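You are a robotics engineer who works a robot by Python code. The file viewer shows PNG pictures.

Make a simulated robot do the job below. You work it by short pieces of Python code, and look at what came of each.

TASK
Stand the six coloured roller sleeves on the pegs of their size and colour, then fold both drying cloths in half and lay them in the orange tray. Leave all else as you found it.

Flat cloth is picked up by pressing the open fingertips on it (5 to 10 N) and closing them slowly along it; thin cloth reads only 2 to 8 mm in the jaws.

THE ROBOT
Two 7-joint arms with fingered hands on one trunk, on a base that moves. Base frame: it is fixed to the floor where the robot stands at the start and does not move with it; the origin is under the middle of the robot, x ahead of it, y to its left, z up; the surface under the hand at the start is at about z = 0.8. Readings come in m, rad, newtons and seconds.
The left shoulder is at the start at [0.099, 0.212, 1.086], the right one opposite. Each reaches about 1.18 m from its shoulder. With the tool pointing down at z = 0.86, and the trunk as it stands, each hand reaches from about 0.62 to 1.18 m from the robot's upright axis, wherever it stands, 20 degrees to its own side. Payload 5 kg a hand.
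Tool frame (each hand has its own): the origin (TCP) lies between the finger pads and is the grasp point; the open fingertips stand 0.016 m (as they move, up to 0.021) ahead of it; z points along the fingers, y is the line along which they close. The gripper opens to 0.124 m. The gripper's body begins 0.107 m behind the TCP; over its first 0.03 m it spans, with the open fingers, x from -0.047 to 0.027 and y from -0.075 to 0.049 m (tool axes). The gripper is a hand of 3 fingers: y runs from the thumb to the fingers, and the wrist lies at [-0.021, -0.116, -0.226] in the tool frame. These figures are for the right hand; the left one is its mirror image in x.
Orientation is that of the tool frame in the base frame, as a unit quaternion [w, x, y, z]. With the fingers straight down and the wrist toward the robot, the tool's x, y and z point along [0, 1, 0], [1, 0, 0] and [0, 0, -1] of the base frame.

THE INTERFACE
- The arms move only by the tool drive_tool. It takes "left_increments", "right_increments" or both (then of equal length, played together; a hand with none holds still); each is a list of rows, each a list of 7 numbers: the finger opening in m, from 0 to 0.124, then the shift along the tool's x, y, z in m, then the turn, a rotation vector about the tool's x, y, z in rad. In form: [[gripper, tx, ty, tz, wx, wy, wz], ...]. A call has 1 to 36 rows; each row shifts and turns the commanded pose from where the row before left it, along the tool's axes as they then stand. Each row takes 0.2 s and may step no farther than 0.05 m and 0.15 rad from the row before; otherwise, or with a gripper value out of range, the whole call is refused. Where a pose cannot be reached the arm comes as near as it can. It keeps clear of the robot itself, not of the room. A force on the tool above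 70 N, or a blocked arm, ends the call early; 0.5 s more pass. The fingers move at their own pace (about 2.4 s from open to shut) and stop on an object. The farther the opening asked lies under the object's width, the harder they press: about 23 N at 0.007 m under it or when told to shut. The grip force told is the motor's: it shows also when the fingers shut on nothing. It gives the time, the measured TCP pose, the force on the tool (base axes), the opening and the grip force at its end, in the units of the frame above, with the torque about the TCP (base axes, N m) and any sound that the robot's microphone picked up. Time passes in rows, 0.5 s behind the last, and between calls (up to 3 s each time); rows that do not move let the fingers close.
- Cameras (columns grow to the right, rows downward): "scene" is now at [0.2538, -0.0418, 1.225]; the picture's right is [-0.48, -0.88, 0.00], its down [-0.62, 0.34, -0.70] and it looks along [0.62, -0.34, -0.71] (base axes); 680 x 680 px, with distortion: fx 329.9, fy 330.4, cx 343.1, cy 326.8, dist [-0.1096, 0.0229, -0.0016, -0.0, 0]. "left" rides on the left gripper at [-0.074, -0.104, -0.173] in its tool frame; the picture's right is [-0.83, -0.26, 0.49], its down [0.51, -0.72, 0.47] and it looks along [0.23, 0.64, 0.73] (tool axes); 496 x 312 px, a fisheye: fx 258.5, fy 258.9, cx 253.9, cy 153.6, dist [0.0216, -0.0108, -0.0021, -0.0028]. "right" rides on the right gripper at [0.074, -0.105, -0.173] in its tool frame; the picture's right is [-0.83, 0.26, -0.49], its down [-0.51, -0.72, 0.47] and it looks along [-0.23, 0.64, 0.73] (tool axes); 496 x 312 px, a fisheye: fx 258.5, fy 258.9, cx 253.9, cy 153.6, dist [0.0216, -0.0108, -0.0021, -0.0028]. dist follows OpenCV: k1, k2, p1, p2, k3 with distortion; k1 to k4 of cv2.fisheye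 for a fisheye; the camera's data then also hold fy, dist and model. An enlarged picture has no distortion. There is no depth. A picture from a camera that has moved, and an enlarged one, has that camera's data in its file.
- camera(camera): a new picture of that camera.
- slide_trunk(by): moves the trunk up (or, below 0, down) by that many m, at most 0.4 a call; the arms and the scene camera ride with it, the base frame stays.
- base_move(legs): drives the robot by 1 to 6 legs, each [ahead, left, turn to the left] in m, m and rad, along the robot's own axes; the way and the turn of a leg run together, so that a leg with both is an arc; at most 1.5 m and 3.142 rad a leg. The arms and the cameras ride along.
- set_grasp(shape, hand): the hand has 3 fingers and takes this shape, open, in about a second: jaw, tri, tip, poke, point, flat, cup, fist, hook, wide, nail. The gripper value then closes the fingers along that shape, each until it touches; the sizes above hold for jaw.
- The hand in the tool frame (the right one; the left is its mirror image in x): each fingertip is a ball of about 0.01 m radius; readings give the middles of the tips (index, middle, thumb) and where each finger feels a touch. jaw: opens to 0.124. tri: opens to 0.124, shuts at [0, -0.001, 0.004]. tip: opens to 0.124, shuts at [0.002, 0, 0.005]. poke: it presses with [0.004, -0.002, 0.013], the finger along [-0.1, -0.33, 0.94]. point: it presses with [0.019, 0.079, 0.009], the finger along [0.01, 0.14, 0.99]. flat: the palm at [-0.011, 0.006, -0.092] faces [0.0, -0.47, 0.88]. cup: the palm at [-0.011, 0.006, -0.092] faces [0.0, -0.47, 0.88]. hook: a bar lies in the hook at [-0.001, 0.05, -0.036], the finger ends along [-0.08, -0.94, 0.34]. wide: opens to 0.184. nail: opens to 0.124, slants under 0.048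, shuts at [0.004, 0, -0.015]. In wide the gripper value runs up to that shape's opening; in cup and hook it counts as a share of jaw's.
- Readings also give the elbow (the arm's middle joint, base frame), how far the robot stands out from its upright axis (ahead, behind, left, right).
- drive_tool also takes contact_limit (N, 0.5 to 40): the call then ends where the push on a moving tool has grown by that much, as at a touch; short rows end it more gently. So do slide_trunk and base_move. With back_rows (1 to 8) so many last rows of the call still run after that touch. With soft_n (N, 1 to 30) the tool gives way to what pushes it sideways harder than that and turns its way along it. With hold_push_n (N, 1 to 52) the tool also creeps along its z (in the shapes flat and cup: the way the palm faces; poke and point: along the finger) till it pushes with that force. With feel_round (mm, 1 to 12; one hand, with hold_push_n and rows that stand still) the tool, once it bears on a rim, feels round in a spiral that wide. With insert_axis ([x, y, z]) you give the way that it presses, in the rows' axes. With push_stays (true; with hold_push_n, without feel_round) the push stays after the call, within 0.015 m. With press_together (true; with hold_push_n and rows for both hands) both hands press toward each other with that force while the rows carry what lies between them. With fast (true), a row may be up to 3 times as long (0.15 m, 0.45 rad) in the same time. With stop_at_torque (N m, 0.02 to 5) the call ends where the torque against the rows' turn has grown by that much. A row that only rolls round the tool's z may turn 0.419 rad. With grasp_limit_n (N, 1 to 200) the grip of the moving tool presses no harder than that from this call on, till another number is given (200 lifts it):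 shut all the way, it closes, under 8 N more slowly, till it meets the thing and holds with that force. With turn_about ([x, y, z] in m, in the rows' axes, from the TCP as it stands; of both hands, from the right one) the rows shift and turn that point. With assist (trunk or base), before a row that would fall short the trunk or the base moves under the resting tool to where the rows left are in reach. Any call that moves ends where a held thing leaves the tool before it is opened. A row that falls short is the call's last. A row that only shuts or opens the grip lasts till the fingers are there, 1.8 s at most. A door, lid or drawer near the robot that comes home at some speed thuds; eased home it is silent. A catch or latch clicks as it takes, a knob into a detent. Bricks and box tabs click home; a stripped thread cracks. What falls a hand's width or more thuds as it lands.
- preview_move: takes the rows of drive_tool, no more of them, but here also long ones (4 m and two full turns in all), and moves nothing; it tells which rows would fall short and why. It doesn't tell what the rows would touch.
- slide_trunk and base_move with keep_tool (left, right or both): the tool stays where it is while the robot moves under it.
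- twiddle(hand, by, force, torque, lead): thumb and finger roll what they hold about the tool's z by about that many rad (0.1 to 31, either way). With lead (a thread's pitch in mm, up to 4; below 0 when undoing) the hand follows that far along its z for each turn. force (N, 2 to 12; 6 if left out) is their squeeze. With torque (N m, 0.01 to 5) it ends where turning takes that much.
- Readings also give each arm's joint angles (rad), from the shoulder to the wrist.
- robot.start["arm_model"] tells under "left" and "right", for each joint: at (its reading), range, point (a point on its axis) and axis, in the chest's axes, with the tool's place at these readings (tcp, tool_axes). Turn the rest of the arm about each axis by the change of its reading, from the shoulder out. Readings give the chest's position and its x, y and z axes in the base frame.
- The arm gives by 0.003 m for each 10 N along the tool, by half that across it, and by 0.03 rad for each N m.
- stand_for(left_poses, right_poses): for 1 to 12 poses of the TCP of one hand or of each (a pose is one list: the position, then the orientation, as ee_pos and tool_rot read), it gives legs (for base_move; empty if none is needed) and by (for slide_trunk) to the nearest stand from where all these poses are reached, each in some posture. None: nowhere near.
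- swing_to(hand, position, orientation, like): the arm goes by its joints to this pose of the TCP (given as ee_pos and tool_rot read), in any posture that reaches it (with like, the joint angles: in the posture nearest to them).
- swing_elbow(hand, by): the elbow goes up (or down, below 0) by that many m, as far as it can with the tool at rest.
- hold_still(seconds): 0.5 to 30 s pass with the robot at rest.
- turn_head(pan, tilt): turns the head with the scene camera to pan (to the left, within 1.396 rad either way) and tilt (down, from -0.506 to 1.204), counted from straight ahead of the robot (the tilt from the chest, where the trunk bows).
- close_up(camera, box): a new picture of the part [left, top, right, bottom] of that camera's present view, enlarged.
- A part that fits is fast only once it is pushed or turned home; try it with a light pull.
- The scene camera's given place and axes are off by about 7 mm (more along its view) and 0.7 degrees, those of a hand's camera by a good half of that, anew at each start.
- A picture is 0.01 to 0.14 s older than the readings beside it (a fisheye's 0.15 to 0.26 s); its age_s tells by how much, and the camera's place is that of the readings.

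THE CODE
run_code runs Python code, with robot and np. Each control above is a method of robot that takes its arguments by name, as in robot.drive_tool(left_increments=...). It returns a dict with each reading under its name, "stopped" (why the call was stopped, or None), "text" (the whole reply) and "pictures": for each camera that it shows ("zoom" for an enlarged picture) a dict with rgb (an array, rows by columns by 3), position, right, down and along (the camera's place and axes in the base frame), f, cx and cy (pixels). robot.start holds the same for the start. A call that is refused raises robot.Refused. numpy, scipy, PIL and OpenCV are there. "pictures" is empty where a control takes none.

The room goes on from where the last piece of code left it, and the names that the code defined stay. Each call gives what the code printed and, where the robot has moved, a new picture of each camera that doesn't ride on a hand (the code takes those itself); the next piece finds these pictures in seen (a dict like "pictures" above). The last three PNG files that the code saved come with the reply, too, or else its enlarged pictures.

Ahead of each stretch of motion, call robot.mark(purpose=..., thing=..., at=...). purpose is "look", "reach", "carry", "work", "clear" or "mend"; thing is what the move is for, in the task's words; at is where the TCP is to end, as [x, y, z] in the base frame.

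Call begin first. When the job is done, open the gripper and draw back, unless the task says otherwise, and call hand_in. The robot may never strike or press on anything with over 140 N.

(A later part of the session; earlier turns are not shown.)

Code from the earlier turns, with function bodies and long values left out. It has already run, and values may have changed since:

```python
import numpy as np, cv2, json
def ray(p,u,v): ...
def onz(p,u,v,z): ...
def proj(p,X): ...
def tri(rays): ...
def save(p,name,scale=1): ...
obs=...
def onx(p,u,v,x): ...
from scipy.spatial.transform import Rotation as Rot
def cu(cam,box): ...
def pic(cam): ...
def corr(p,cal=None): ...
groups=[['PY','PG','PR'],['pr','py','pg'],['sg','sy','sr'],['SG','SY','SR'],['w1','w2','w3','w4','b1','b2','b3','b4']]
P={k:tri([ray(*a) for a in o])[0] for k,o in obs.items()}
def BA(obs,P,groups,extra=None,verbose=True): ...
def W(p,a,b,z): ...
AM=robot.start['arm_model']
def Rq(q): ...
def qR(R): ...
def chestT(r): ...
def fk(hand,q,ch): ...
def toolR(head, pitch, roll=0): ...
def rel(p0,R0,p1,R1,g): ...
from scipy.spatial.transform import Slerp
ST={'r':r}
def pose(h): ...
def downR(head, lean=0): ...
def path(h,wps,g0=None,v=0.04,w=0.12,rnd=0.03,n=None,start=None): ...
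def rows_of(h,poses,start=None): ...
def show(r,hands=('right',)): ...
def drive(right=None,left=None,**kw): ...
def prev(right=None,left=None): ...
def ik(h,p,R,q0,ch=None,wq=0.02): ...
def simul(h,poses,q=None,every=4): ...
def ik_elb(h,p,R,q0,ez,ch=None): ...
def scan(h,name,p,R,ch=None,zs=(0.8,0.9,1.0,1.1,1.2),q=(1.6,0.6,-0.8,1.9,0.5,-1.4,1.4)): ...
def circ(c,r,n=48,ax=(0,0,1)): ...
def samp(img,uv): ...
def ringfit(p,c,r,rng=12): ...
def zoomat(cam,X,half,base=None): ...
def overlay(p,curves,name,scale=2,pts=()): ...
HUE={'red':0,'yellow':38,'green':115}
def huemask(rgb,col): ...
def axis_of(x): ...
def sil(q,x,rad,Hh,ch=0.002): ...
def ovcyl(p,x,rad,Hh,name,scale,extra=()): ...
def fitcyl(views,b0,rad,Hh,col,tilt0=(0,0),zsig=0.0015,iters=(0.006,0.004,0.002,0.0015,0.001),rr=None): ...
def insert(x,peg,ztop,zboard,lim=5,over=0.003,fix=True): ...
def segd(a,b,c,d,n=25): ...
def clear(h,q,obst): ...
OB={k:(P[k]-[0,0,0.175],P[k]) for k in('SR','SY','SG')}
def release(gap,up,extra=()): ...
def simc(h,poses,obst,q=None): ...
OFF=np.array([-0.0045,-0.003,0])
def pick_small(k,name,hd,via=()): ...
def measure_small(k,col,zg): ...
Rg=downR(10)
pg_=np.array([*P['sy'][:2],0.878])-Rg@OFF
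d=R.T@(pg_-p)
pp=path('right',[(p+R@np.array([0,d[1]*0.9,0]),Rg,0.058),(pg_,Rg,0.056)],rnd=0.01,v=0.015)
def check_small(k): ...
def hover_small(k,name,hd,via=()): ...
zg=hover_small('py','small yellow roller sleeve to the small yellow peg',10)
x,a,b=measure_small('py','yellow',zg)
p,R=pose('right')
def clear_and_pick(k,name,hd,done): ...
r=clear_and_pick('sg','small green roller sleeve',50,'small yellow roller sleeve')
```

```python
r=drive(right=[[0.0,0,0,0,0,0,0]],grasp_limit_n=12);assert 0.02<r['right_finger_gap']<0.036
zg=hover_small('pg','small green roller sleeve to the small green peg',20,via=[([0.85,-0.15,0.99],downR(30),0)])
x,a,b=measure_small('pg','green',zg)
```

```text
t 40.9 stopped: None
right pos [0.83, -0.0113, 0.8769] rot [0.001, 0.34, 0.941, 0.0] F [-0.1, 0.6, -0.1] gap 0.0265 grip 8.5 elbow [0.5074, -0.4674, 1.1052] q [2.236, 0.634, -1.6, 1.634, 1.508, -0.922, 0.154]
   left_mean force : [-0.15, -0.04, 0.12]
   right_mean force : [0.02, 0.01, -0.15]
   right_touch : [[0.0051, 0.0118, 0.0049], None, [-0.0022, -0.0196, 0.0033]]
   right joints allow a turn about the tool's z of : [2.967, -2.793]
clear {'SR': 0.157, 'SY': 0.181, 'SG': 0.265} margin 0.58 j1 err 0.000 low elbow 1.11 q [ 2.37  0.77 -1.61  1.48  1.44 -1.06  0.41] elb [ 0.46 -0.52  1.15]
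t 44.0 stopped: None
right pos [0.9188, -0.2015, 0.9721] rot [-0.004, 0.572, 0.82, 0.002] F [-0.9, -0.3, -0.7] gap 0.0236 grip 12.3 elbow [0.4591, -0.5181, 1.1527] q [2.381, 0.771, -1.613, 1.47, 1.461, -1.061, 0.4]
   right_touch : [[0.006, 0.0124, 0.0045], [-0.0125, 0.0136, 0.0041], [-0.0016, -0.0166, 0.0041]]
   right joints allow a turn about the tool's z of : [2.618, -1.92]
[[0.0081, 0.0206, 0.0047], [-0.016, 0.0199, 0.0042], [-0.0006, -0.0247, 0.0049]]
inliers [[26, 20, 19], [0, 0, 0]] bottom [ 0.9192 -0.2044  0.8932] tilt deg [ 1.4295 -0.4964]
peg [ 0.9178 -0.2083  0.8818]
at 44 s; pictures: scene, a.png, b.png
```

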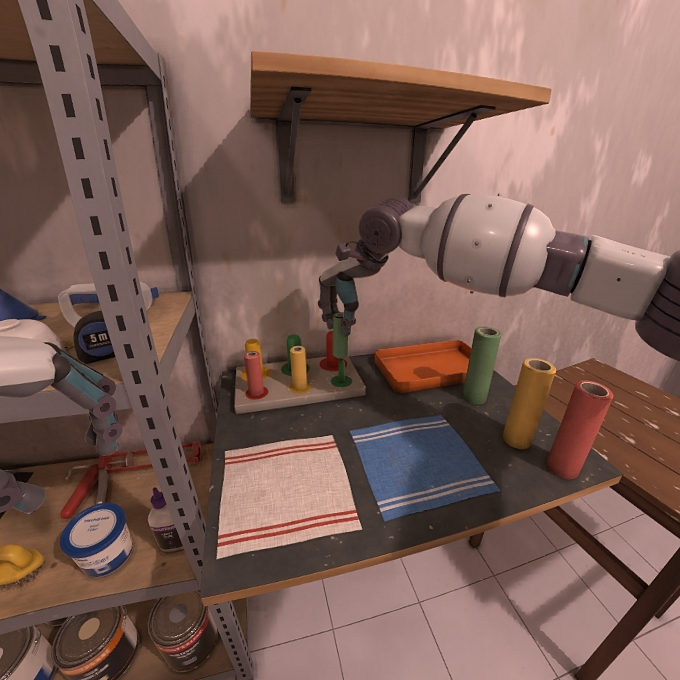

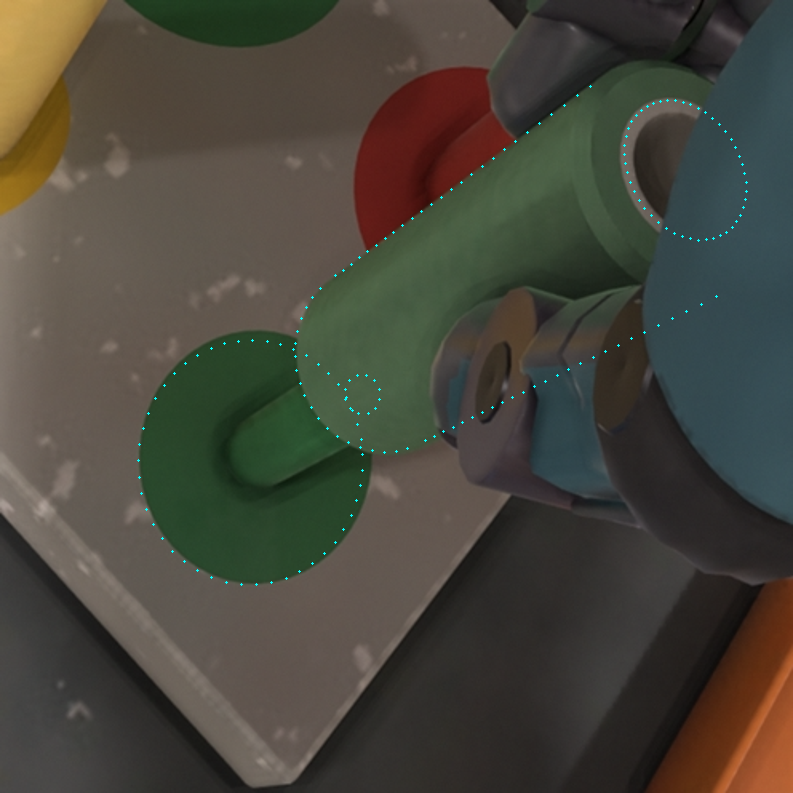

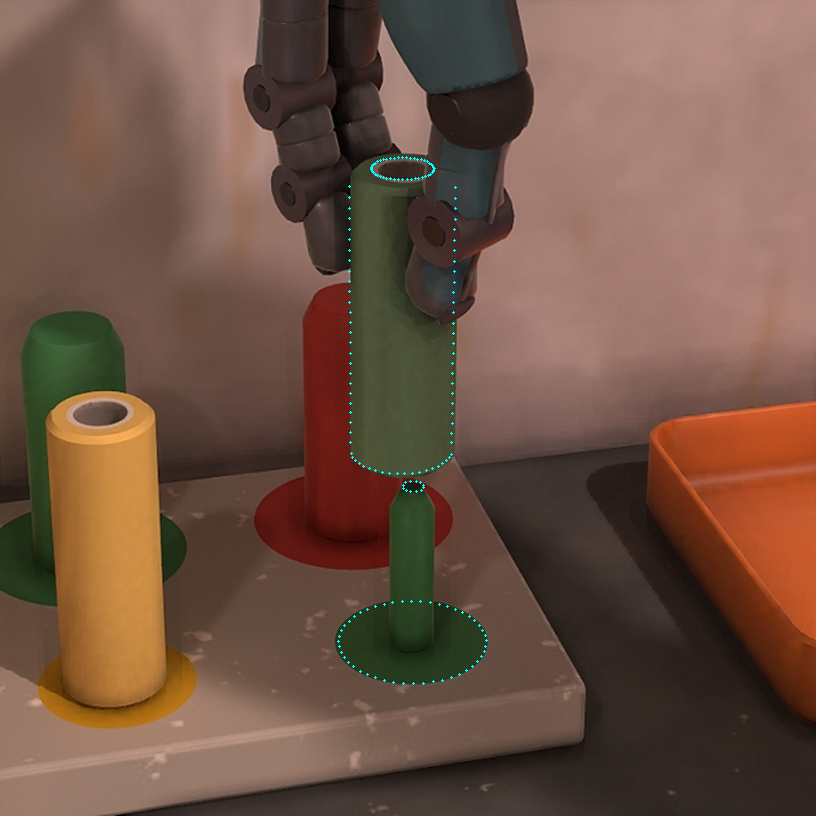

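```python
HUE['green']=100
r=insert(x,[0.9186,-0.2086],0.882,0.822,over=0.0015)
p,R=pose('right');assert abs(p[2]-zg-0.8215)<0.003
robot.mark(purpose='clear',thing='small green roller sleeve',at=(p+[-0.03,-0.03,0.15]).tolist())
# plan the way on to the large red sleeve before leaving
q0=np.array(ST['r']['right_joint angles']);ch=chestT(ST['r'])
def fwd(hd): return np.array([np.cos(np.radians(hd)),np.sin(np.radians(hd)),0])
for hd in(35,45,55):
    scan('right','SR%d'%hd,np.array([*P['SR'][:2],0.943]),toolR(hd,20),zs=(0.8,0.9,1.0),q=(0,0.9,0.9,2.3,0.6,-0.7,1.9))
scan('right','PR',np.array([*P['PR'][:2],1.07]),toolR(25,20),zs=(0.9,1.0,1.1))
scan('right','SY',np.array([*P['SY'][:2],0.943]),toolR(35,20),zs=(0.8,0.9,1.0),q=(0,0.9,0.9,2.3,0.6,-0.7,1.9))
scan('right','SG',np.array([*P['SG'][:2],0.943]),toolR(20,20),zs=(0.8,0.9,1.0))
```

```text
t 47.6 stopped: None
right pos [0.9184, -0.2051, 0.8999] rot [0.012, 0.575, 0.818, 0.007] F [0.0, 1.0, 1.4] gap 0.0236 grip 12.0 elbow [0.4549, -0.5305, 1.1236] q [2.309, 0.801, -1.658, 1.531, 1.347, -0.953, 0.473]
   right_touch : [[0.0054, 0.0132, 0.0051], [-0.0127, 0.0143, 0.004], [-0.0017, -0.017, 0.004]]
   right joints allow a turn about the tool's z of : [2.967, -2.094]
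bottom now [ 0.9207 -0.2087  0.821 ]
SR35 [ 0.5555 -0.5267  0.943 ]
   elb [-0.09 -0.55  0.8 ] wr [ 0.31 -0.56  1.  ] q [-0.    0.72  0.93  2.37  0.96 -0.79  1.51] margin 0.14 j4
   elb [-0.12 -0.6   0.9 ] wr [ 0.31 -0.56  1.  ] q [-0.3   0.87  1.01  2.37  0.84 -0.58  1.78] margin 0.14 j4
   elb [-0.13 -0.63  1.  ] wr [ 0.31 -0.56  1.  ] q [-0.63  0.97  1.16  2.37  0.57 -0.42  2.17] margin 0.14 j4
SR45 [ 0.5555 -0.5267  0.943 ]
   elb [-0.07 -0.56  0.8 ] wr [ 0.32 -0.6   1.  ] q [ 0.03  0.74  0.95  2.27  1.3  -0.79  1.18] margin 0.24 j4
   elb [-0.11 -0.6   0.9 ] wr [ 0.32 -0.6   1.  ] q [-0.28  0.88  1.03  2.27  1.31 -0.53  1.3 ] margin 0.24 j4
   elb [-0.12 -0.63  1.  ] wr [ 0.32 -0.6   1.  ] q [-0.63  0.98  1.18  2.27  1.25 -0.3   1.47] margin 0.24 j4
SR55 [ 0.5555 -0.5267  0.943 ]
   elb [-0.05 -0.57  0.8 ] wr [ 0.33 -0.64  1.  ] q [ 0.08  0.77  0.95  2.16  1.58 -0.87  0.9 ] margin 0.35 j4
   elb [-0.1  -0.61  0.9 ] wr [ 0.33 -0.64  1.  ] q [-0.24  0.91  1.03  2.16  1.74 -0.6   0.87] margin 0.35 j4
   elb [-0.11 -0.64  1.  ] wr [ 0.33 -0.64  1.  ] q [-0.6   1.02  1.18  2.16  1.98 -0.36  0.71] margin 0.35 j4
PR [ 0.9999 -0.2091  1.07  ]
   elb [ 0.47 -0.45  0.9 ] wr [ 0.75 -0.2   1.13] q [ 1.67  0.57 -0.7   1.72  0.09 -1.32  2.21] margin 0.69 j6
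   elb [ 0.46 -0.51  1.  ] wr [ 0.75 -0.2   1.13] q [ 1.93  0.74 -1.1   1.72  0.24 -1.27  2.5 ] margin 0.50 j7
   elb [ 0.46 -0.53  1.1 ] wr [ 0.75 -0.2   1.13] q [ 2.23  0.79 -1.53  1.72  0.35 -1.2   2.75] margin 0.25 j7
SY [ 0.6447 -0.498   0.943 ]
   elb [ 0.01 -0.59  0.8 ] wr [ 0.4  -0.53  1.  ] q [ 0.23  0.85  0.65  2.29  0.74 -0.83  1.7 ] margin 0.22 j4
   elb [-0.02 -0.64  0.9 ] wr [ 0.4  -0.53  1.  ] q [-0.05  1.05  0.74  2.29  0.6  -0.66  2.02] margin 0.22 j4
   elb [-0.02 -0.67  1.  ] wr [ 0.4  -0.53  1.  ] q [-0.45  1.2   0.98  2.29  0.37 -0.54  2.4 ] margin 0.22 j4
SG [ 0.7935 -0.5011  0.943 ]
   elb [ 0.17 -0.59  0.8 ] wr [ 0.55 -0.47  1.  ] q [ 0.76  0.9   0.1   2.09  0.24 -1.05  2.08] margin 0.42 j4
   elb [ 0.16 -0.65  0.9 ] wr [ 0.55 -0.47  1.  ] q [ 0.75  1.16 -0.06  2.09  0.21 -0.99  2.4 ] margin 0.42 j4
   elb [ 0.16 -0.68  1.  ] wr [ 0.55 -0.47  1.  ] q [ 0.92  1.39 -0.38  2.09  0.16 -0.94  2.7 ] margin 0.30 j7
at 48 s; pictures: scene
```

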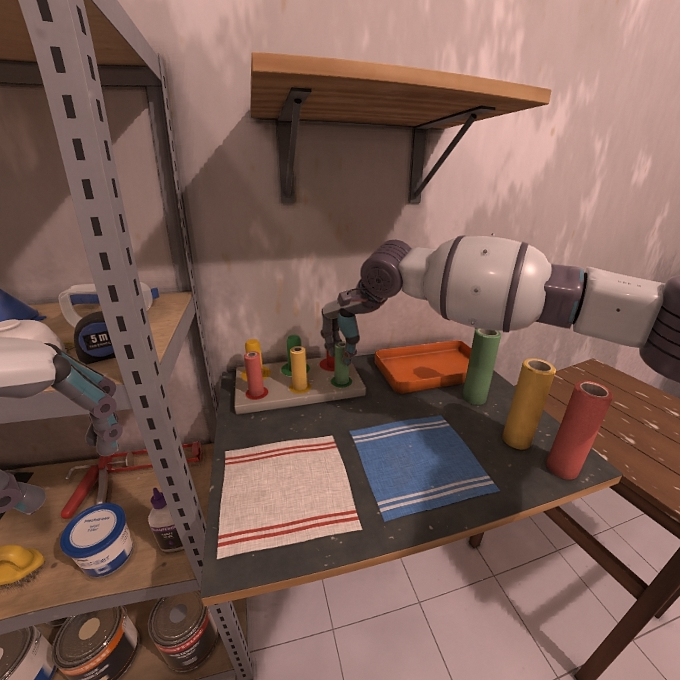

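```python
def spheres(h,q,g=0.07,ch=None):
    t,Rt,pts,axs=fk(h,q,ch or chestT(ST['r']));m=1 if h=='right' else -1;S=[]
    y=g/2+0.01
    for nm,c,rad in [('tip',(0.008,y,0.005),.011),('tip',(-0.016,y,0.005),.011),('tip',(0,-y,0.004),.012),('dip',(0.011,y+.008,-0.018),.013),('dip',(-0.017,y+.008,-0.018),.013),('dip',(0,-y-.004,-0.02),.015),
        ('pip',(0.013,y*.6+.03,-0.045),.014),('pip',(-0.019,y*.6+.03,-0.045),.014),('th',(0,-y*.6-.02,-0.06),.02),('mcp',(-0.003,0.035,-0.09),.032),('th',(0,-.04,-0.1),.025),('palm',(-0.01,-0.005,-0.125),.037),('palm',(-0.015,-0.05,-0.16),.045),('cam',(0.074,-0.105,-0.173),.028)]:
        S.append((nm,t+Rt@(np.array(c)*[m,1,1]),rad))
    e,w=pts[3],pts[5];S.append(('wrist',w,0.068));S.append(('elbow',e,0.075))
    for a,rad in((0.2,.05),(0.38,.05),(0.55,.065),(0.68,.076),(0.8,.06)): S.append(('fore',e+(w-e)*a,rad))
    for a in(0.4,0.6,0.8): S.append(('upper',pts[1]+(e-pts[1])*a,0.065))
    return S
def dcyl(c,top,rad,Hh):
    dr=max(0,np.linalg.norm(c[:2]-top[:2])-rad);dz=max(0,c[2]-top[2],top[2]-Hh-c[2]);return np.hypot(dr,dz)
def dbox(c,lo,hi): return np.linalg.norm(np.maximum(0,np.maximum(np.array(lo)-c,c-np.array(hi))))
def dseg(c,a,b):
    a,b=np.array(a),np.array(b);t=np.clip((c-a)@(b-a)/((b-a)@(b-a)),0,1);return np.linalg.norm(c-a-t*(b-a))
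WORLD={'table':lambda c:dbox(c,(0.505,-0.62,0.76),(1.09,0.08,0.798)),'rack':lambda c:dbox(c,(0.672,0.128,0),(1.1,1.2,2)),
 'wshelf':lambda c:dbox(c,(0.75,-0.53,1.385),(1.1,-0.04,1.42)),'strut1':lambda c:dseg(c,(1.08,-0.127,1.225),(0.87,-0.127,1.38))-0.01,'strut2':lambda c:dseg(c,(1.07,-0.455,1.225),(0.87,-0.46,1.38))-0.01,
 'wall':lambda c:1.082+0.03*c[1]-c[0],'table2':lambda c:dbox(c,(0.33,-1.5,0),(1.1,-0.7,0.75))}
def cylob(top,rad,Hh): top=np.array(top,float);return lambda c:dcyl(c,top,rad,Hh)
for k in('pr','py','pg'): WORLD['on_'+k]=cylob([*P[k][:2],0.922],0.017,0.1)
for k in('SR','SY','SG'): WORLD[k]=cylob(P[k],0.028,0.175)
def audit(h,qs,gs,skip=(),world=None,thr=0.05,ch=None):
    world=world or WORLD;best={}
    for i,(q,g) in enumerate(zip(qs,gs)):
        for nm,c,rad in spheres(h,q,g,ch):
            for k,f in world.items():
                if k in skip: continue
                d=f(c)-rad
                if d<thr and(k not in best or d<best[k][0]): best[k]=(round(float(d),3),nm,i)
    rg=np.array(AM[h]['range']);Q=np.array(qs);m=np.minimum(Q-rg[:,0],rg[:,1]-Q)
    print('  near:',best,'| joint margin %.2f j%d'%(m.min(),m.min(0).argmin()+1),'| max step %.2f'%(np.abs(np.diff(Q,axis=0)).max() if len(Q)>1 else 0),'| q',np.round(Q[-1],2),'elb',np.round(fk(h,Q[-1],ch or chestT(ST['r']))[2][3],2))
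def chk(h,poses,q=None,skip=(),world=None,g=None,ch=None):
    q=q if q is not None else ST['r'][h+'_joint angles'];qs=[np.array(q)];gs=[g or poses[0][2]];em=0
    for p,R,gg in poses:
        q,e=ik(h,p,R,q,ch);qs.append(q);gs.append(g or gg);em=max(em,e)
    if em>0.02: print('  IK ERR',em)
    audit(h,qs,gs,skip,world,ch=ch);return q
p,R=pose('right')
pA=np.array([0.86,-0.25,1.07]);RA=Rot.from_matrix([R,toolR(45,20)]);RA=Slerp([0,1],RA)(0.25).as_matrix()
ppA=path('right',[(p+[0,0,0.06],None,0.06),(pA,RA,0.095)],g0=0.056,v=0.035);qA=chk('right',ppA,skip=('on_pg',))
ZG=0.943
pB=np.array([*P['SR'][:2],ZG])-0.06*fwd(45)+[0,0,0.07];RB=toolR(45,20)
for ez in(0.85,0.92):
    qB,e=ik_elb('right',pB,RB,(0,0.9,0.9,2.3,1.2,-0.7,1.3),ez)
    Q=[qA+(qB-qA)*a for a in np.linspace(0,1,21)];print(e);audit('right',Q,[0.095]*21)
    print(np.array([fk('right',q,ch)[0] for q in Q[::2]]).T)
```

```text
near: {'on_py': (0.049, 'dip', 0)} | joint margin 0.52 j1 | max step 0.08 | q [ 2.44  1.02 -1.53  1.71  1.44 -1.    0.77] elb [ 0.37 -0.6   1.16]
3.4951474050234328e-15
  near: {'SR': (-0.026, 'fore', 11), 'SY': (-0.011, 'tip', 17), 'SG': (0.045, 'pip', 14)} | joint margin 0.27 j4 | max step 0.14 | q [-0.11  0.8   1.21  2.24  1.53 -0.84  1.14] elb [-0.1  -0.58  0.85]
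[[ 0.86    0.8414  0.82    0.7996  0.7804  0.7592  0.7309  0.6911  0.6386  0.5767  0.5131]
 [-0.25   -0.1891 -0.1565 -0.1536 -0.179  -0.2286 -0.2957 -0.3723 -0.4491 -0.5174 -0.5691]
 [ 1.07    1.0518  1.0429  1.0388  1.0342  1.0253  1.0119  0.9974  0.9885  0.9922  1.013 ]]
1.0427216960502421e-14
  near: {'SR': (-0.039, 'wrist', 13), 'SY': (-0.03, 'palm', 14), 'SG': (0.039, 'mcp', 13)} | joint margin 0.27 j4 | max step 0.14 | q [-0.36  0.85  1.29  2.24  1.6  -0.65  1.14] elb [-0.14 -0.59  0.92]
[[ 0.86    0.8417  0.8203  0.7998  0.7798  0.7561  0.7235  0.679   0.6242  0.5655  0.5131]
 [-0.25   -0.1895 -0.1597 -0.1617 -0.1931 -0.2485 -0.3199 -0.3976 -0.4713 -0.5311 -0.5691]
 [ 1.07    1.0422  1.0255  1.0147  1.0041  0.9906  0.9755  0.9641  0.9635  0.9795  1.013 ]]
at 48 s; pictures: none, as the robot has not moved
```

```python
def mix(Ra,Rb,a): return Slerp([0,1],Rot.from_matrix([Ra,Rb]))(a).as_matrix()
p,R=pose('right')
pG=np.array([*P['SR'][:2],ZG])+0.002*fwd(45)
for lab,dz in(('no swing',0),('swing-0.1',-0.1),('swing-0.18',-0.18)):
    pA=p+[-0.02,-0.01,0.12];RA=R
    ppA=path('right',[(p+[0,0,0.06],None,0.06),(pA,RA,0.08)],g0=0.056,v=0.035);qA=chk('right',ppA,skip=('on_pg',))
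    if dz: qA,e=ik_elb('right',pA,RA,qA,fk('right',qA,ch)[2][3][2]+dz)
    ppB=path('right',[([0.78,-0.3,1.09],mix(R,RB,0.4),0.095),([0.6,-0.48,1.08],mix(R,RB,0.9),0.095),(pG-0.045*fwd(45)+[0,0,0.07],RB,0.095),(pG,RB,0.09)],start=(pA,RA),g0=0.08)
    print(lab,len(ppB));qB=chk('right',ppB,qA)
```

```text
near: {'on_py': (0.049, 'dip', 0)} | joint margin 0.52 j1 | max step 0.04 | q [ 2.44  0.82 -1.6   1.54  1.46 -1.11  0.42] elb [ 0.44 -0.54  1.17]
no swing 19
  near: {'SR': (0.015, 'tip', 18), 'SY': (0.036, 'tip', 19)} | joint margin 0.24 j4 | max step 0.19 | q [ 2.55  2.16 -1.98  2.27  1.24 -0.32  1.46] elb [-0.12 -0.63  0.99]
  near: {'on_py': (0.049, 'dip', 0)} | joint margin 0.52 j1 | max step 0.04 | q [ 2.44  0.82 -1.6   1.54  1.46 -1.11  0.42] elb [ 0.44 -0.54  1.17]
swing-0.1 19
  near: {'SR': (0.015, 'tip', 18), 'SY': (0.036, 'tip', 19)} | joint margin 0.24 j4 | max step 0.32 | q [ 2.39  2.13 -1.9   2.27  1.15 -0.22  1.6 ] elb [-0.12 -0.64  1.03]
  near: {'on_py': (0.049, 'dip', 0)} | joint margin 0.52 j1 | max step 0.04 | q [ 2.44  0.82 -1.6   1.54  1.46 -1.11  0.42] elb [ 0.44 -0.54  1.17]
swing-0.18 19
  near: {'SR': (-0.015, 'elbow', 1), 'SY': (0.036, 'tip', 19)} | joint margin 0.24 j4 | max step 0.21 | q [ 0.59  0.4   0.97  2.27  1.17 -1.38  0.96] elb [ 0.1  -0.42  0.66]
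at 48 s; pictures: none, as the robot has not moved
```

```python
def chain(PIT=20,hp=(45,35,30),hl=(25,35,0),ZG=0.943,verbose=True):
    Wd=dict(WORLD);p,R=pose('right');q=np.array(ST['r']['right_joint angles']);cur=(p,R)
    first=True
    for (k,pk),h1,h2 in zip((('SR','PR'),('SY','PY'),('SG','PG')),hp,hl):
        R1_=toolR(h1,PIT);R2_=toolR(h2,PIT);pG=np.array([*P[k][:2],ZG])+0.002*fwd(h1);p,R=cur
        if first: w=[(p+[0,0,0.07],None,0.06),([0.78,-0.3,1.09],mix(R,R1_,0.4),0.095),([0.6,-0.48,1.08],mix(R,R1_,0.9),0.095),(pG-0.045*fwd(h1)+[0,0,0.07],R1_,0.095),(pG,R1_,0.09)]
        else: w=[(p-0.07*R[:,2]+[0,0,0.02],None,0.09),(pG-0.07*fwd(h1)+[0,0,0.05],R1_,0.095),(pG,R1_,0.09)]
        first=False
        print('reach',k);q=chk('right',path('right',w,start=cur,g0=0.075),q,world=Wd);Wd.pop(k)
        zg=ZG-0.798;pH=np.array([*P[pk][:2],0.925+zg])+0.002*fwd(h2)
        w=[(pG+[0,0,0.06],None,0),([0.80,(pG[1]*0.35+pH[1]*0.65),0.95+zg],mix(R1_,R2_,0.6),0),(pH+[0,0,0.02],R2_,0),(pH,R2_,0),(pH-[0,0,0.103],R2_,0)]
        print('carry');q=chk('right',path('right',w,start=(pG,R1_),g0=0),q,world=Wd,g=0.056);Wd['on_'+pk]=cylob([*P[pk][:2],0.997],0.028,0.175)
        cur=(pH-[0,0,0.103],R2_)
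    return q,cur
q,cur=chain()
q,cur=chain(PIT=30,hl=(25,35,5))
```

```text
reach SR
  near: {'on_pg': (0.015, 'tip', 1), 'SR': (0.015, 'tip', 20), 'SY': (0.036, 'tip', 21)} | joint margin 0.24 j4 | max step 0.19 | q [ 2.55  2.16 -1.98  2.27  1.24 -0.32  1.47] elb [-0.12 -0.63  0.99]
carry
  near: {'SY': (0.021, 'tip', 3), 'wall': (0.039, 'tip', 17), 'on_pg': (0.046, 'th', 20)} | joint margin 0.00 j7 | max step 0.21 | q [ 2.27  0.78 -1.8   1.71  0.25 -1.13  3.  ] elb [ 0.46 -0.52  1.1 ]
reach SY
  near: {'wall': (0.034, 'tip', 0), 'on_PR': (0.009, 'tip', 0), 'on_pg': (0.046, 'th', 0), 'SG': (0.013, 'tip', 10), 'SY': (0.012, 'tip', 13)} | joint margin 0.00 j7 | max step 0.13 | q [ 2.39  1.89 -1.94  2.29  0.21 -0.51  2.64] elb [-0.01 -0.68  1.05]
carry
  near: {'wall': (0.036, 'tip', 19), 'on_pr': (0.046, 'th', 22), 'on_py': (0.044, 'palm', 22)} | joint margin 0.03 j7 | max step 0.14 | q [ 2.22  0.51 -1.73  1.62  0.25 -1.15  2.97] elb [ 0.53 -0.42  1.09]
reach SG
  near: {'wall': (0.03, 'tip', 0), 'on_PY': (0.009, 'tip', 0), 'on_pr': (0.046, 'th', 0), 'on_py': (0.044, 'palm', 0), 'on_PR': (0.024, 'tip', 5), 'SG': (-0.005, 'tip', 14)} | joint margin 0.03 j7 | max step 0.10 | q [ 2.26  1.54 -1.83  2.03  0.14 -0.65  2.85] elb [ 0.15 -0.69  1.08]
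carry
  near: {'on_PR': (0.013, 'dip', 19), 'on_PY': (0.017, 'dip', 18), 'on_py': (0.044, 'mcp', 19), 'on_pg': (0.045, 'pip', 19)} | joint margin 0.00 j7 | max step 0.16 | q [ 2.09  0.41 -1.54  1.5   0.18 -1.75  3.  ] elb [ 0.55 -0.37  1.04]
reach SR
  near: {'on_pg': (0.015, 'tip', 1), 'SR': (0.015, 'tip', 19), 'SY': (0.035, 'tip', 20)} | joint margin 0.22 j4 | max step 0.15 | q [ 2.51  2.12 -1.88  2.29  1.2  -0.5   1.48] elb [-0.11 -0.64  1.01]
carry
  near: {'SY': (0.023, 'tip', 4), 'wall': (0.038, 'tip', 17)} | joint margin 0.17 j4 | max step 0.18 | q [ 2.36  0.75 -1.85  1.68  0.47 -1.15  2.83] elb [ 0.47 -0.51  1.14]
reach SY
  near: {'wall': (0.034, 'tip', 0), 'on_PR': (0.009, 'tip', 1), 'SG': (0.016, 'tip', 10), 'SY': (0.013, 'tip', 13)} | joint margin 0.18 j7 | max step 0.13 | q [ 2.5   1.87 -1.94  2.3   0.57 -0.67  2.23] elb [-0.   -0.68  1.04]
carry
  near: {'wall': (0.035, 'tip', 19), 'on_pr': (0.05, 'dip', 22)} | joint margin 0.15 j4 | max step 0.10 | q [ 2.32  0.48 -1.8   1.59  0.48 -1.16  2.82] elb [ 0.54 -0.4   1.13]
reach SG
  near: {'wall': (0.029, 'tip', 0), 'on_PY': (0.009, 'tip', 1), 'on_pr': (0.05, 'dip', 0), 'on_PR': (0.026, 'tip', 6), 'SG': (-0.003, 'tip', 15)} | joint margin 0.18 j7 | max step 0.10 | q [ 2.41  1.52 -1.9   2.03  0.45 -0.74  2.51] elb [ 0.16 -0.69  1.09]
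carry
  near: {'on_PR': (0.008, 'pip', 19), 'on_PY': (0.019, 'dip', 18)} | joint margin 0.00 j7 | max step 0.13 | q [ 2.31  0.43 -1.78  1.51  0.53 -1.62  3.  ] elb [ 0.55 -0.38  1.13]
at 48 s; pictures: none, as the robot has not moved
```

```python
PIT=30
def big_grasp(k,hd,pit=None):
    R=toolR(hd,pit or PIT);return np.array([*P[k][:2],ZG])-0.001*fwd(hd)+0.002*R[:,1],R
p,R=pose('right');pG,RG=big_grasp('SR',45)
robot.mark(purpose='clear',thing='small green roller sleeve',at=(p+[0,0,0.07]).tolist())
drive(right=[[0.056,0,0,0,0,0,0]])
p,R=pose('right')
pp=path('right',[(p+[0,0,0.075],None,0.058),([0.78,-0.3,1.08],mix(R,RG,0.4),0.095),([0.6,-0.48,1.07],mix(R,RG,0.9),0.095),(pG-0.05*fwd(45)+[0,0,0.07],RG,0.095)],rnd=0.035)
chk('right',pp);prev(right=rows_of('right',pp))
robot.mark(purpose='reach',thing='large red roller sleeve',at=pG.tolist())
r=drive(right=rows_of('right',pp))
def look_big(k,col):
    a=zoomat('right',P[k]-[0,0,0.06],110);b=zoomat('scene',P[k]-[0,0,0.08],70)
    x=fitcyl([a,b],P[k]-[0,0,0.175],0.028,0.175,col,zsig=0.0005)
    ovcyl(a,x,0.028,0.175,'a.png',1.5);ovcyl(b,x,0.028,0.175,'b.png',1);print('was',P[k]);return x
x=look_big('SR','red')
```

```text
t 49.2 stopped: None
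right pos [0.9183, -0.2047, 0.8987] rot [0.012, 0.575, 0.818, 0.007] F [0.1, -0.1, -0.1] gap 0.0533 grip 0.1 elbow [0.4549, -0.5305, 1.1236] q [2.309, 0.801, -1.658, 1.531, 1.346, -0.953, 0.475]
   left_mean force : [-0.08, 0.22, -0.19]
   right_mean force : [0.02, -0.05, 0.92]
   right joints allow a turn about the tool's z of : [2.967, -2.094]
  near: {'on_pg': (0.006, 'tip', 1), 'on_py': (0.049, 'dip', 0), 'SR': (0.043, 'tip', 17)} | joint margin 0.24 j4 | max step 0.12 | q [ 2.47  2.19 -1.65  2.26  1.54 -0.62  1.24] elb [-0.14 -0.62  1.02]
every row is in reach
right fingertips at the last pose, as now bent (base frame): [[0.555, -0.585, 1.022], [0.547, -0.595, 1.001], [0.497, -0.535, 1.015]]
t 53.3 stopped: None
right pos [0.5253, -0.565, 1.0175] rot [-0.19, 0.801, 0.333, 0.46] F [-0.4, -0.2, 0.0] gap 0.0953 grip 0.0 elbow [-0.137, -0.6245, 1.0201] q [2.463, 2.178, -1.641, 2.25, 1.539, -0.621, 1.241]
   right joints allow a turn about the tool's z of : [2.269, -1.92]
inliers [[13, 3, 17], [48, 20, 16]] bottom [ 0.5556 -0.5251  0.8002] tilt deg [-0.3251  0.3607]
was [ 0.5555 -0.5267  0.9728]
at 53 s; pictures: scene, a.png, b.png
```

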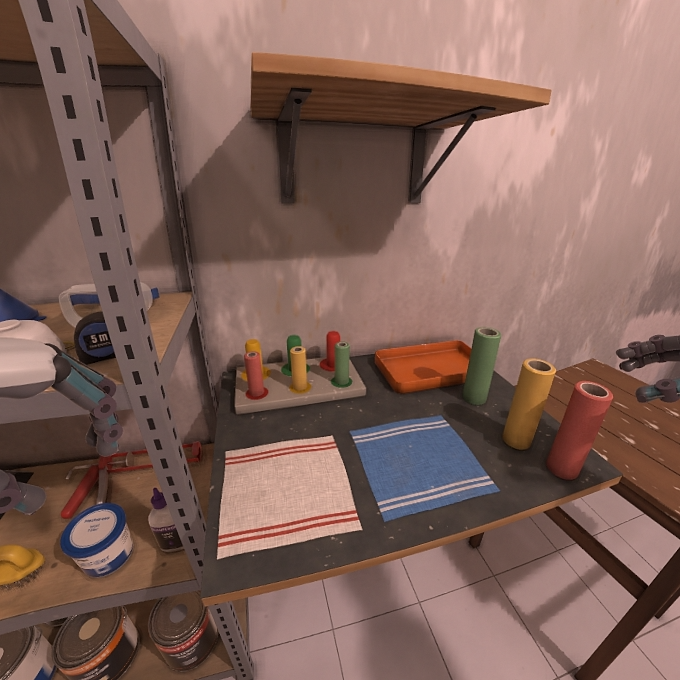

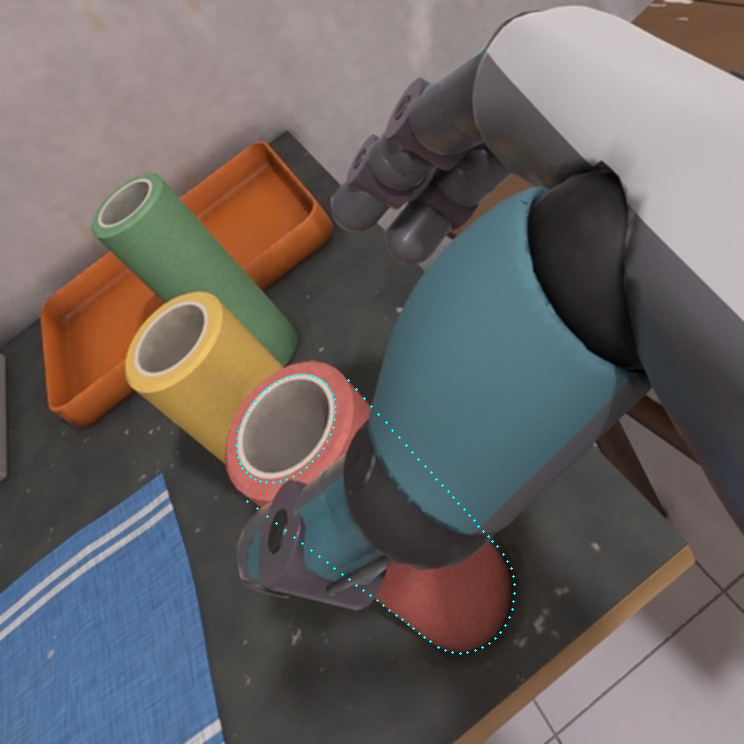

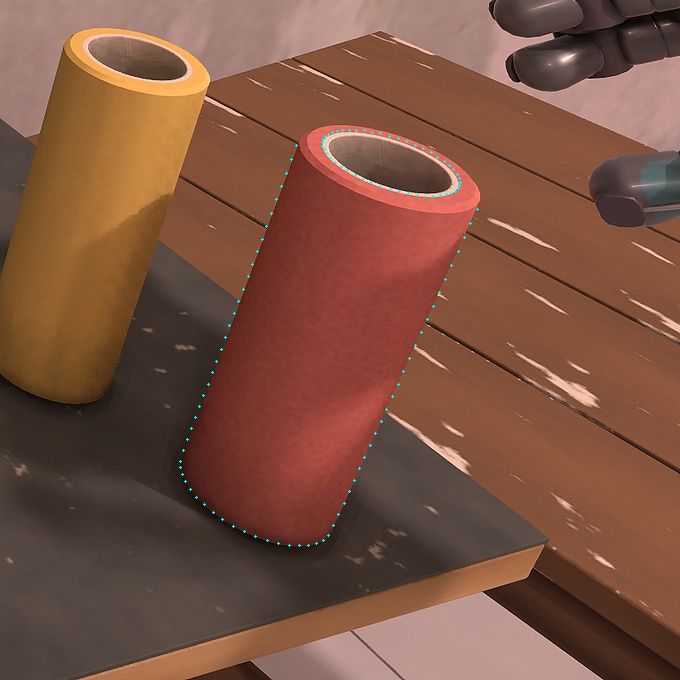

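```python
P['SR'][:2]=[0.555,-0.5252]
def go_in(k,hd,pit=None):
    pG,RG=big_grasp(k,hd,pit)
    pp=path('right',[(pG-0.012*fwd(hd)+[0,0,0.008],RG,0.09),(pG,RG,0.084)],v=0.022,rnd=0.015)
    r=drive(right=rows_of('right',pp));p,R=pose('right')
    z=zoomat('right',P[k],70);c,d,sc=ringfit(z,P[k],0.0208,20);X=onz(corr(z),*c,P[k][2])
    tips=[p+R@np.array(t) for t in r['right_fingertips']]
    print('ring',d,sc,X,'fwd',(X-p)@fwd(hd),'y',(X-p)@R[:,1]);overlay(z,[circ(P[k],0.0208)]+[circ(t,0.01,24,ax=t-z['position']) for t in tips],'a.png',1.4);return X
X=go_in('SR',45)
```

```text
t 54.9 stopped: None
right pos [0.5552, -0.5259, 0.943] rot [-0.195, 0.799, 0.332, 0.462] F [-1.0, 0.6, 0.6] gap 0.0811 grip 0.1 elbow [-0.1131, -0.6368, 1.0189] q [2.468, 2.126, -1.847, 2.29, 1.225, -0.478, 1.471]
   right joints allow a turn about the tool's z of : [2.269, -0.175]
ring [-6.5497 -6.2865] 94.22149729411122 [ 0.5585 -0.5248  0.9728] fwd 0.0031277359432283504 y 0.0013975801816786294
at 55 s; pictures: scene, a.png
```

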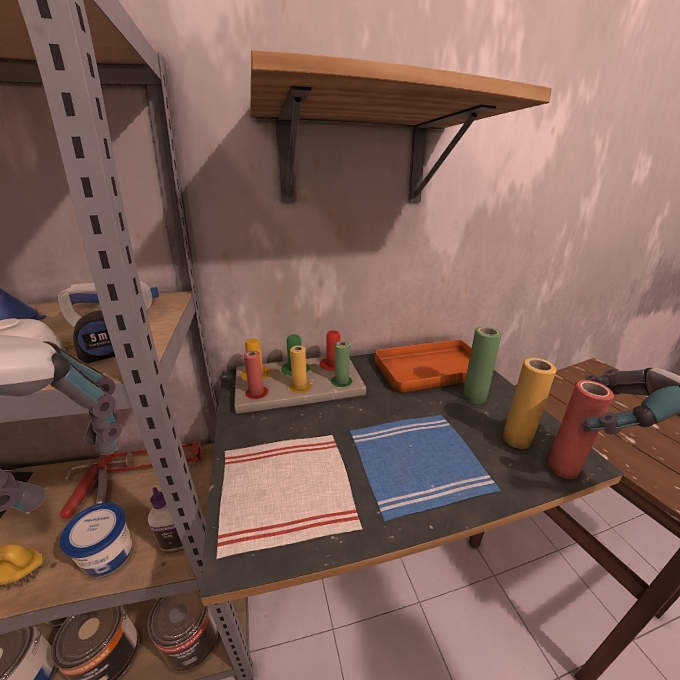

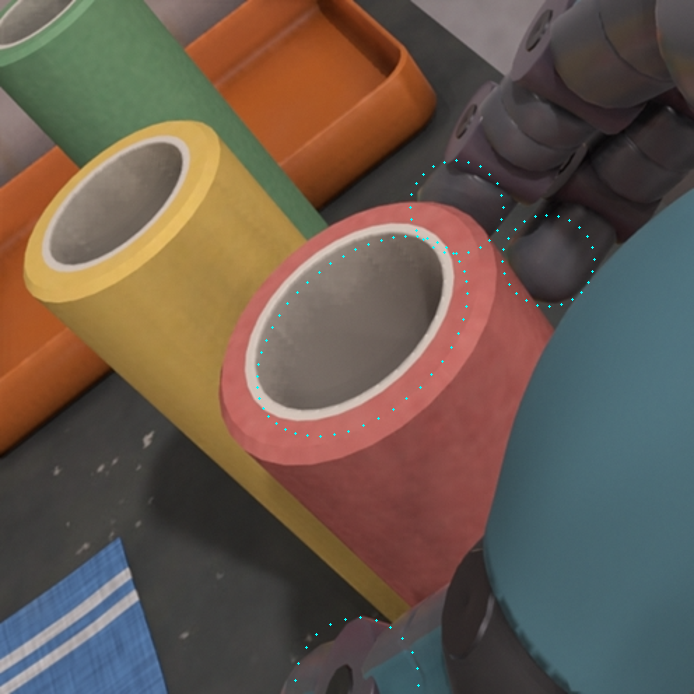

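```python
p,R=pose('right')
r=drive(right=[[0.075,*(R.T@(0.002*fwd(45))).tolist(),0,0,0],[0.0,0,0,0,0,0,0]],grasp_limit_n=15);print(r['right_fingertips'])
x=look_big('SR','red')
```

```text
t 56.8 stopped: None
right pos [0.555, -0.5274, 0.9424] rot [-0.195, 0.799, 0.332, 0.462] F [-1.3, -0.2, -0.5] gap 0.0488 grip 14.9 elbow [-0.1124, -0.6363, 1.0168] q [2.47, 2.124, -1.848, 2.293, 1.215, -0.48, 1.482]
   right_touch : [[0.007, 0.0237, 0.0046], [-0.0145, 0.0259, 0.0061], [-0.0009, -0.0296, 0.0019]]
   right joints allow a turn about the tool's z of : [2.269, -0.175]
[[0.0082, 0.0318, 0.0045], [-0.0149, 0.0339, 0.006], [-0.0004, -0.0391, 0.0037]]
inliers [[11, 4, 16], [45, 20, 18]] bottom [ 0.555  -0.5244  0.8019] tilt deg [-1.6493  1.7331]
was [ 0.555  -0.5252  0.9728]
at 57 s; pictures: scene, a.png, b.png
```

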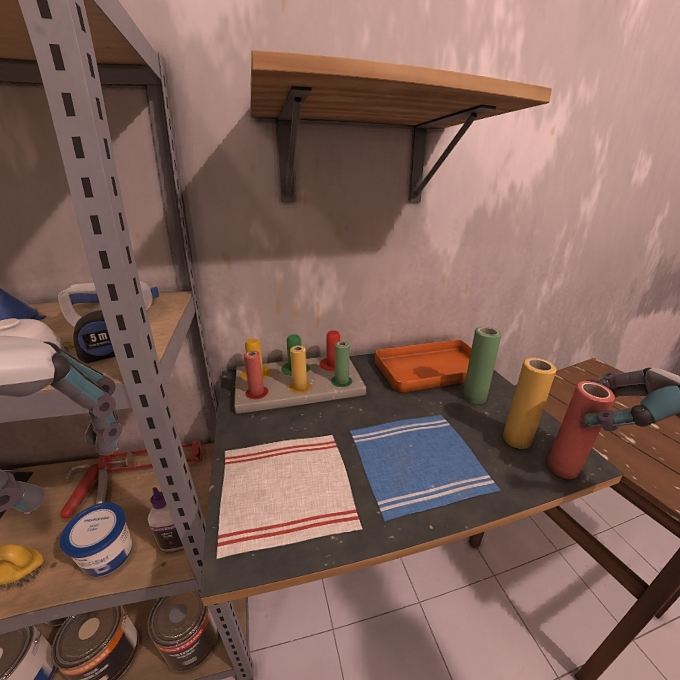

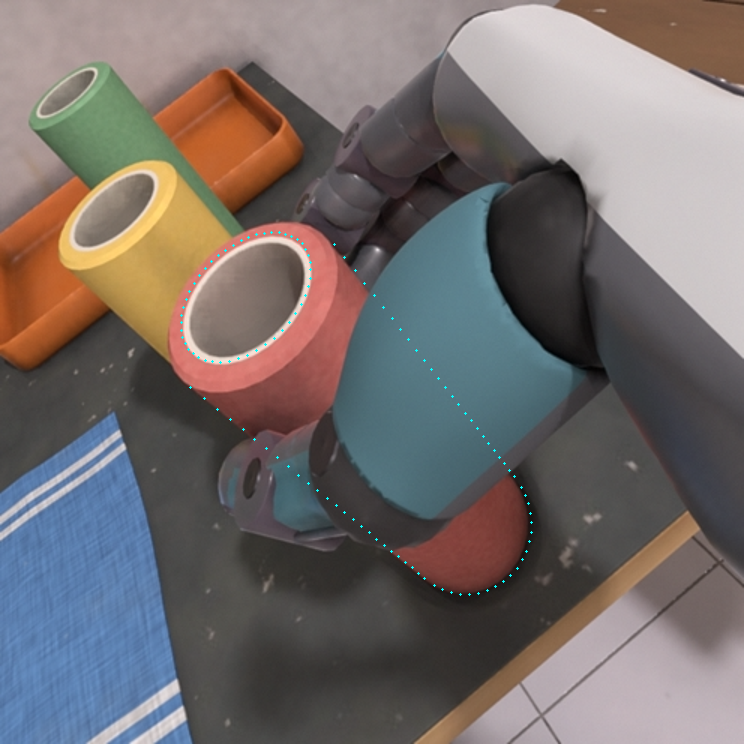

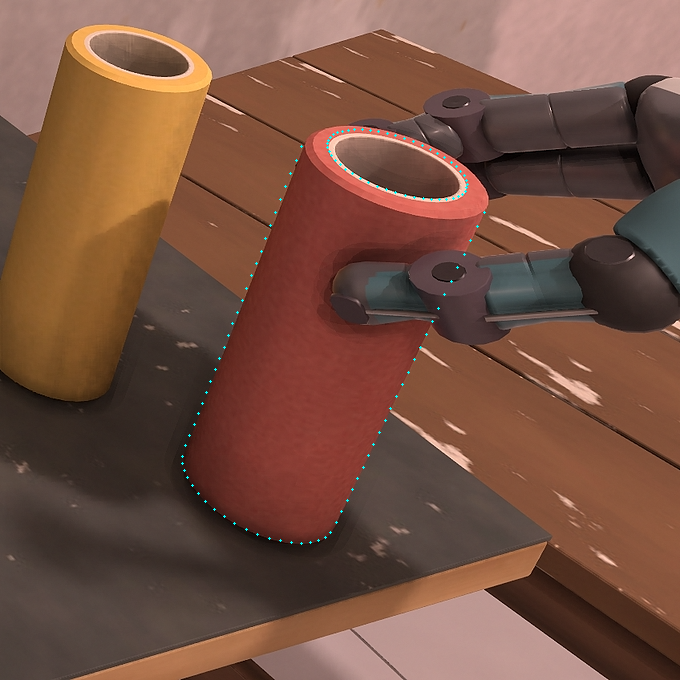

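```python
RB_,HB=0.0277,0.175
def carry_big(k,pk,x,h1,h2,name,via,pit=None):
    p,R=pose('right');bt=R.T@(x[:3]-p);at=R.T@axis_of(x)
    R2=toolR(h2,pit or PIT);a2=R2@at;R2=Rot.from_rotvec(np.cross(a2,[0,0,1.])*0.8).as_matrix()@R2
    pH=np.array([*P[pk][:2],0.929])-R2@bt;WORLD.pop(k,None)
    w=[(p+[0,0,0.06],None,0)]+[(np.array(v),mix(R,R2,a),0) for v,a in via]+[(pH-0.05*fwd(h2*0.5)+[0,0,0.028],R2,0),(pH+[0,0,0.02],R2,0),(pH,R2,0)]
    pp=path('right',w,g0=0,rnd=0.03,v=0.036);chk('right',pp,g=0.056)
    for kk,f in WORLD.items():
        d=min(f(pp_[0]+pp_[1]@(bt+at*h))-0.028 for pp_ in pp for h in(0.028,0.09,0.15))
        if d<0.04 and kk!='table': print('   sleeve to',kk,round(d,3))
    return pp,bt,at,pH
def measure_big(pk,col,bt,at):
    p,R=pose('right');b0=p+R@bt;a0=R@at
    a=zoomat('right',b0+[0,0,0.07],125);b=zoomat('scene',b0+[0,0,0.02],62)
    x=fitcyl([a,b],b0,RB_,HB,col,tilt0=a0[:2]/a0[2],rr=0.0204,zsig=0.003)
    ex=[circ(P[pk],0.0135,24),circ(P[pk]-[0,0,0.091],0.037)]
    ovcyl(a,x,RB_,HB,'a.png',2,ex);ovcyl(b,x,RB_,HB,'b.png',1.4,ex);print('peg',P[pk]);return x,a,b
x[2]=0.7995
pp,bt,at,pH=carry_big('SR','PR',x,45,25,'',[([0.575,-0.41,1.04],0.2),([0.8,-0.28,1.095],0.7)]);print(len(pp),bt,at)
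prev(right=rows_of('right',pp))
robot.mark(purpose='carry',thing='large red roller sleeve to the large red peg',at=(pH-[0,0,0.107]).tolist())
r=drive(right=rows_of('right',pp))
x,a,b=measure_big('PR','red',bt,at)
```

```text
near: {'SY': (0.031, 'tip', 4), 'wall': (0.039, 'tip', 20)} | joint margin 0.01 j4 | max step 0.16 | q [ 2.46  0.77 -1.76  1.67  0.64 -1.17  2.68] elb [ 0.46 -0.52  1.17]
   sleeve to on_pg 0.034
   sleeve to SY 0.03
21 [-0.1229 -0.0015  0.0729] [ 0.8674 -0.0465 -0.4955]
every row is in reach
right fingertips at the last pose, as now bent (base frame): [[1.021, -0.24, 1.074], [1.012, -0.247, 1.054], [0.988, -0.178, 1.07]]
t 61.6 stopped: None
right pos [1.0013, -0.2153, 1.071] rot [-0.122, 0.847, 0.178, 0.487] F [-0.2, 0.2, 0.4] gap 0.0467 grip 14.8 elbow [0.4549, -0.5178, 1.1791] q [2.464, 0.763, -1.78, 1.663, 0.637, -1.168, 2.691]
   right_touch : [[0.0064, 0.0228, 0.0043], [-0.0151, 0.0253, 0.0058], [-0.0011, -0.0292, 0.0013]]
   right joints allow a turn about the tool's z of : [1.571, -1.745]
inliers [[4, 2, 35], [18, 18, 2]] bottom [ 1.0042 -0.2135  0.9238] tilt deg [ 0.1924 -0.0748]
peg [ 0.9999 -0.2091  0.913 ]
at 62 s; pictures: scene, a.png, b.png
```

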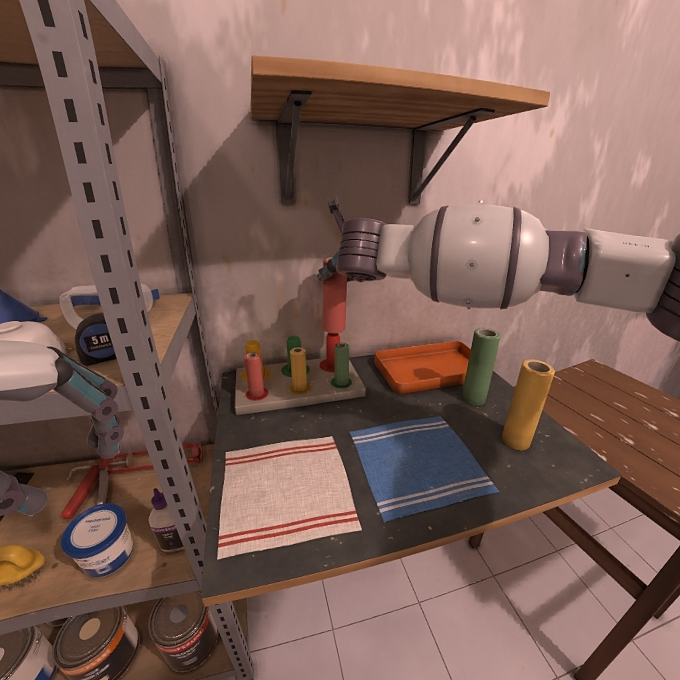

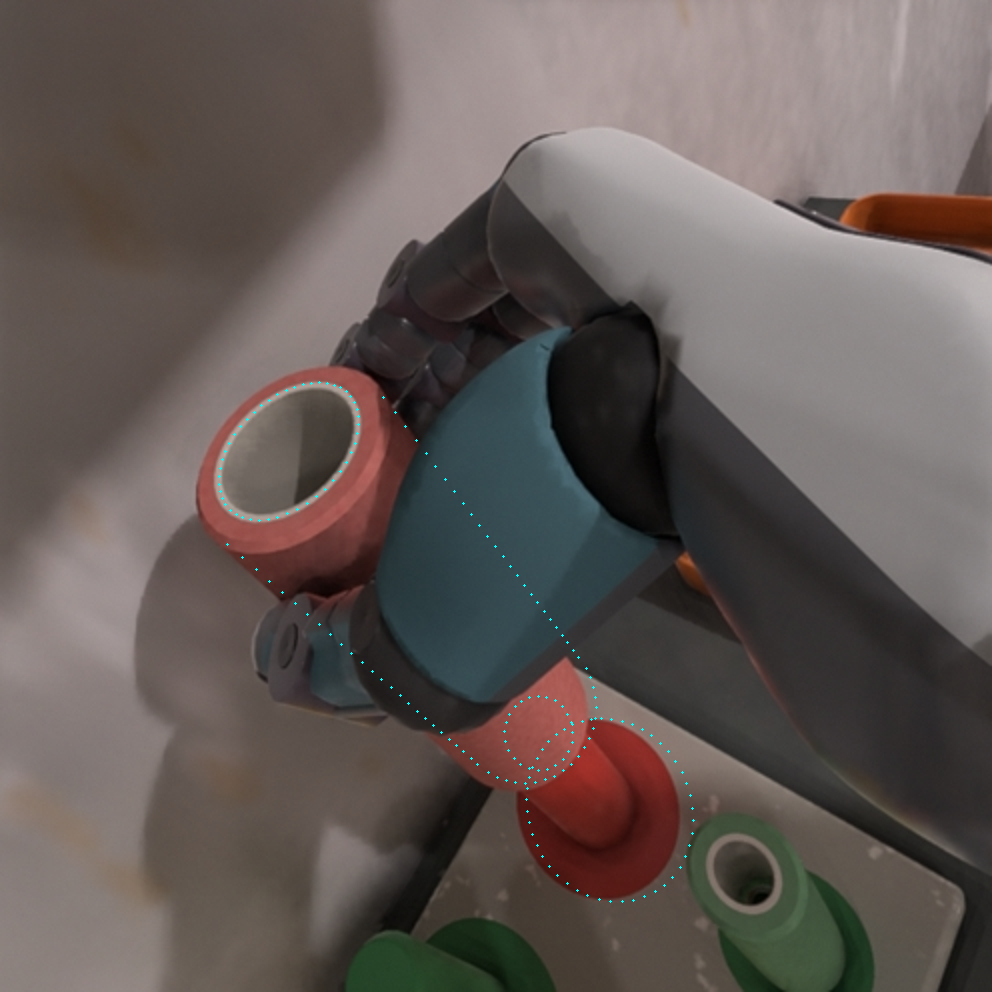

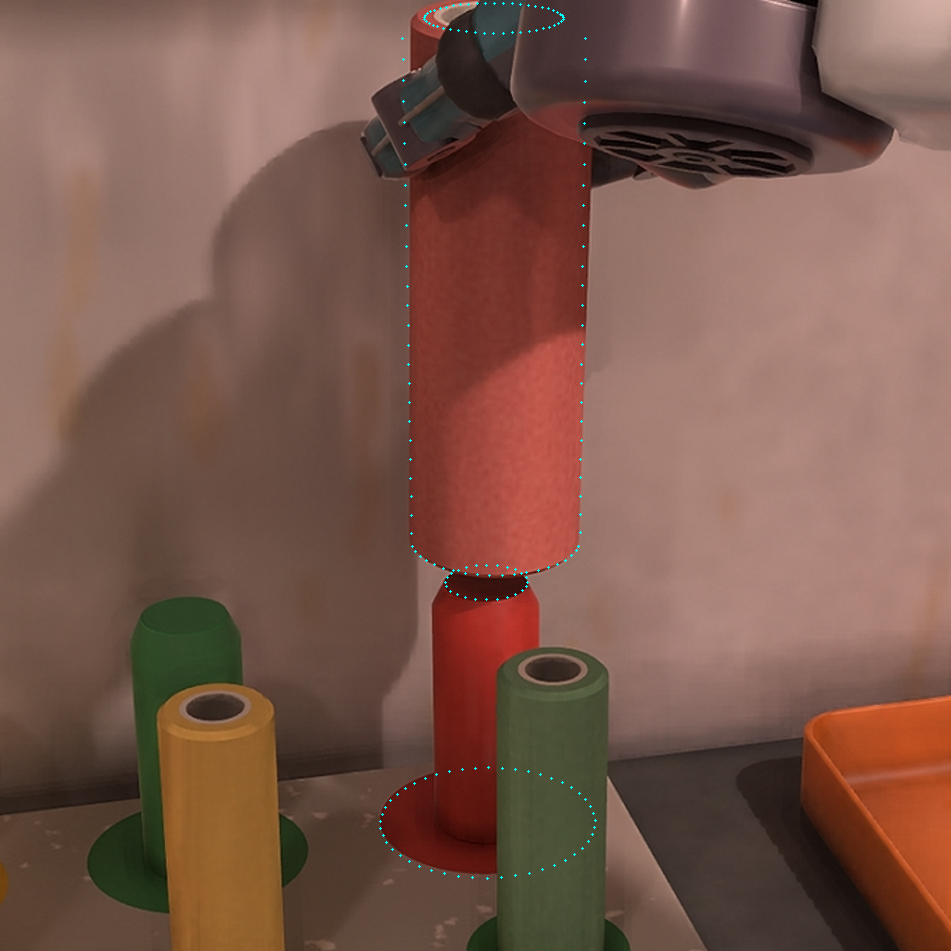

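```python
Rw=pic('right');save(Rw,'c.png',2)
c=zoomat('right',P['PR']-[0.02,-0.02,0.09],50,Rw)
overlay(c,[circ(P['PR']-[0,0,0.091],0.037),circ(P['PG']-[0,0,0.091],0.037),circ(P['PG'],0.0135),circ(P['pg']+[0,0,0.04],0.0098),circ(P['pg']-[0,0,0.06],0.026)],'a.png',2,pts=[P['bdFR']])
```

```text
at 62 s; pictures: c.png, a.png
```

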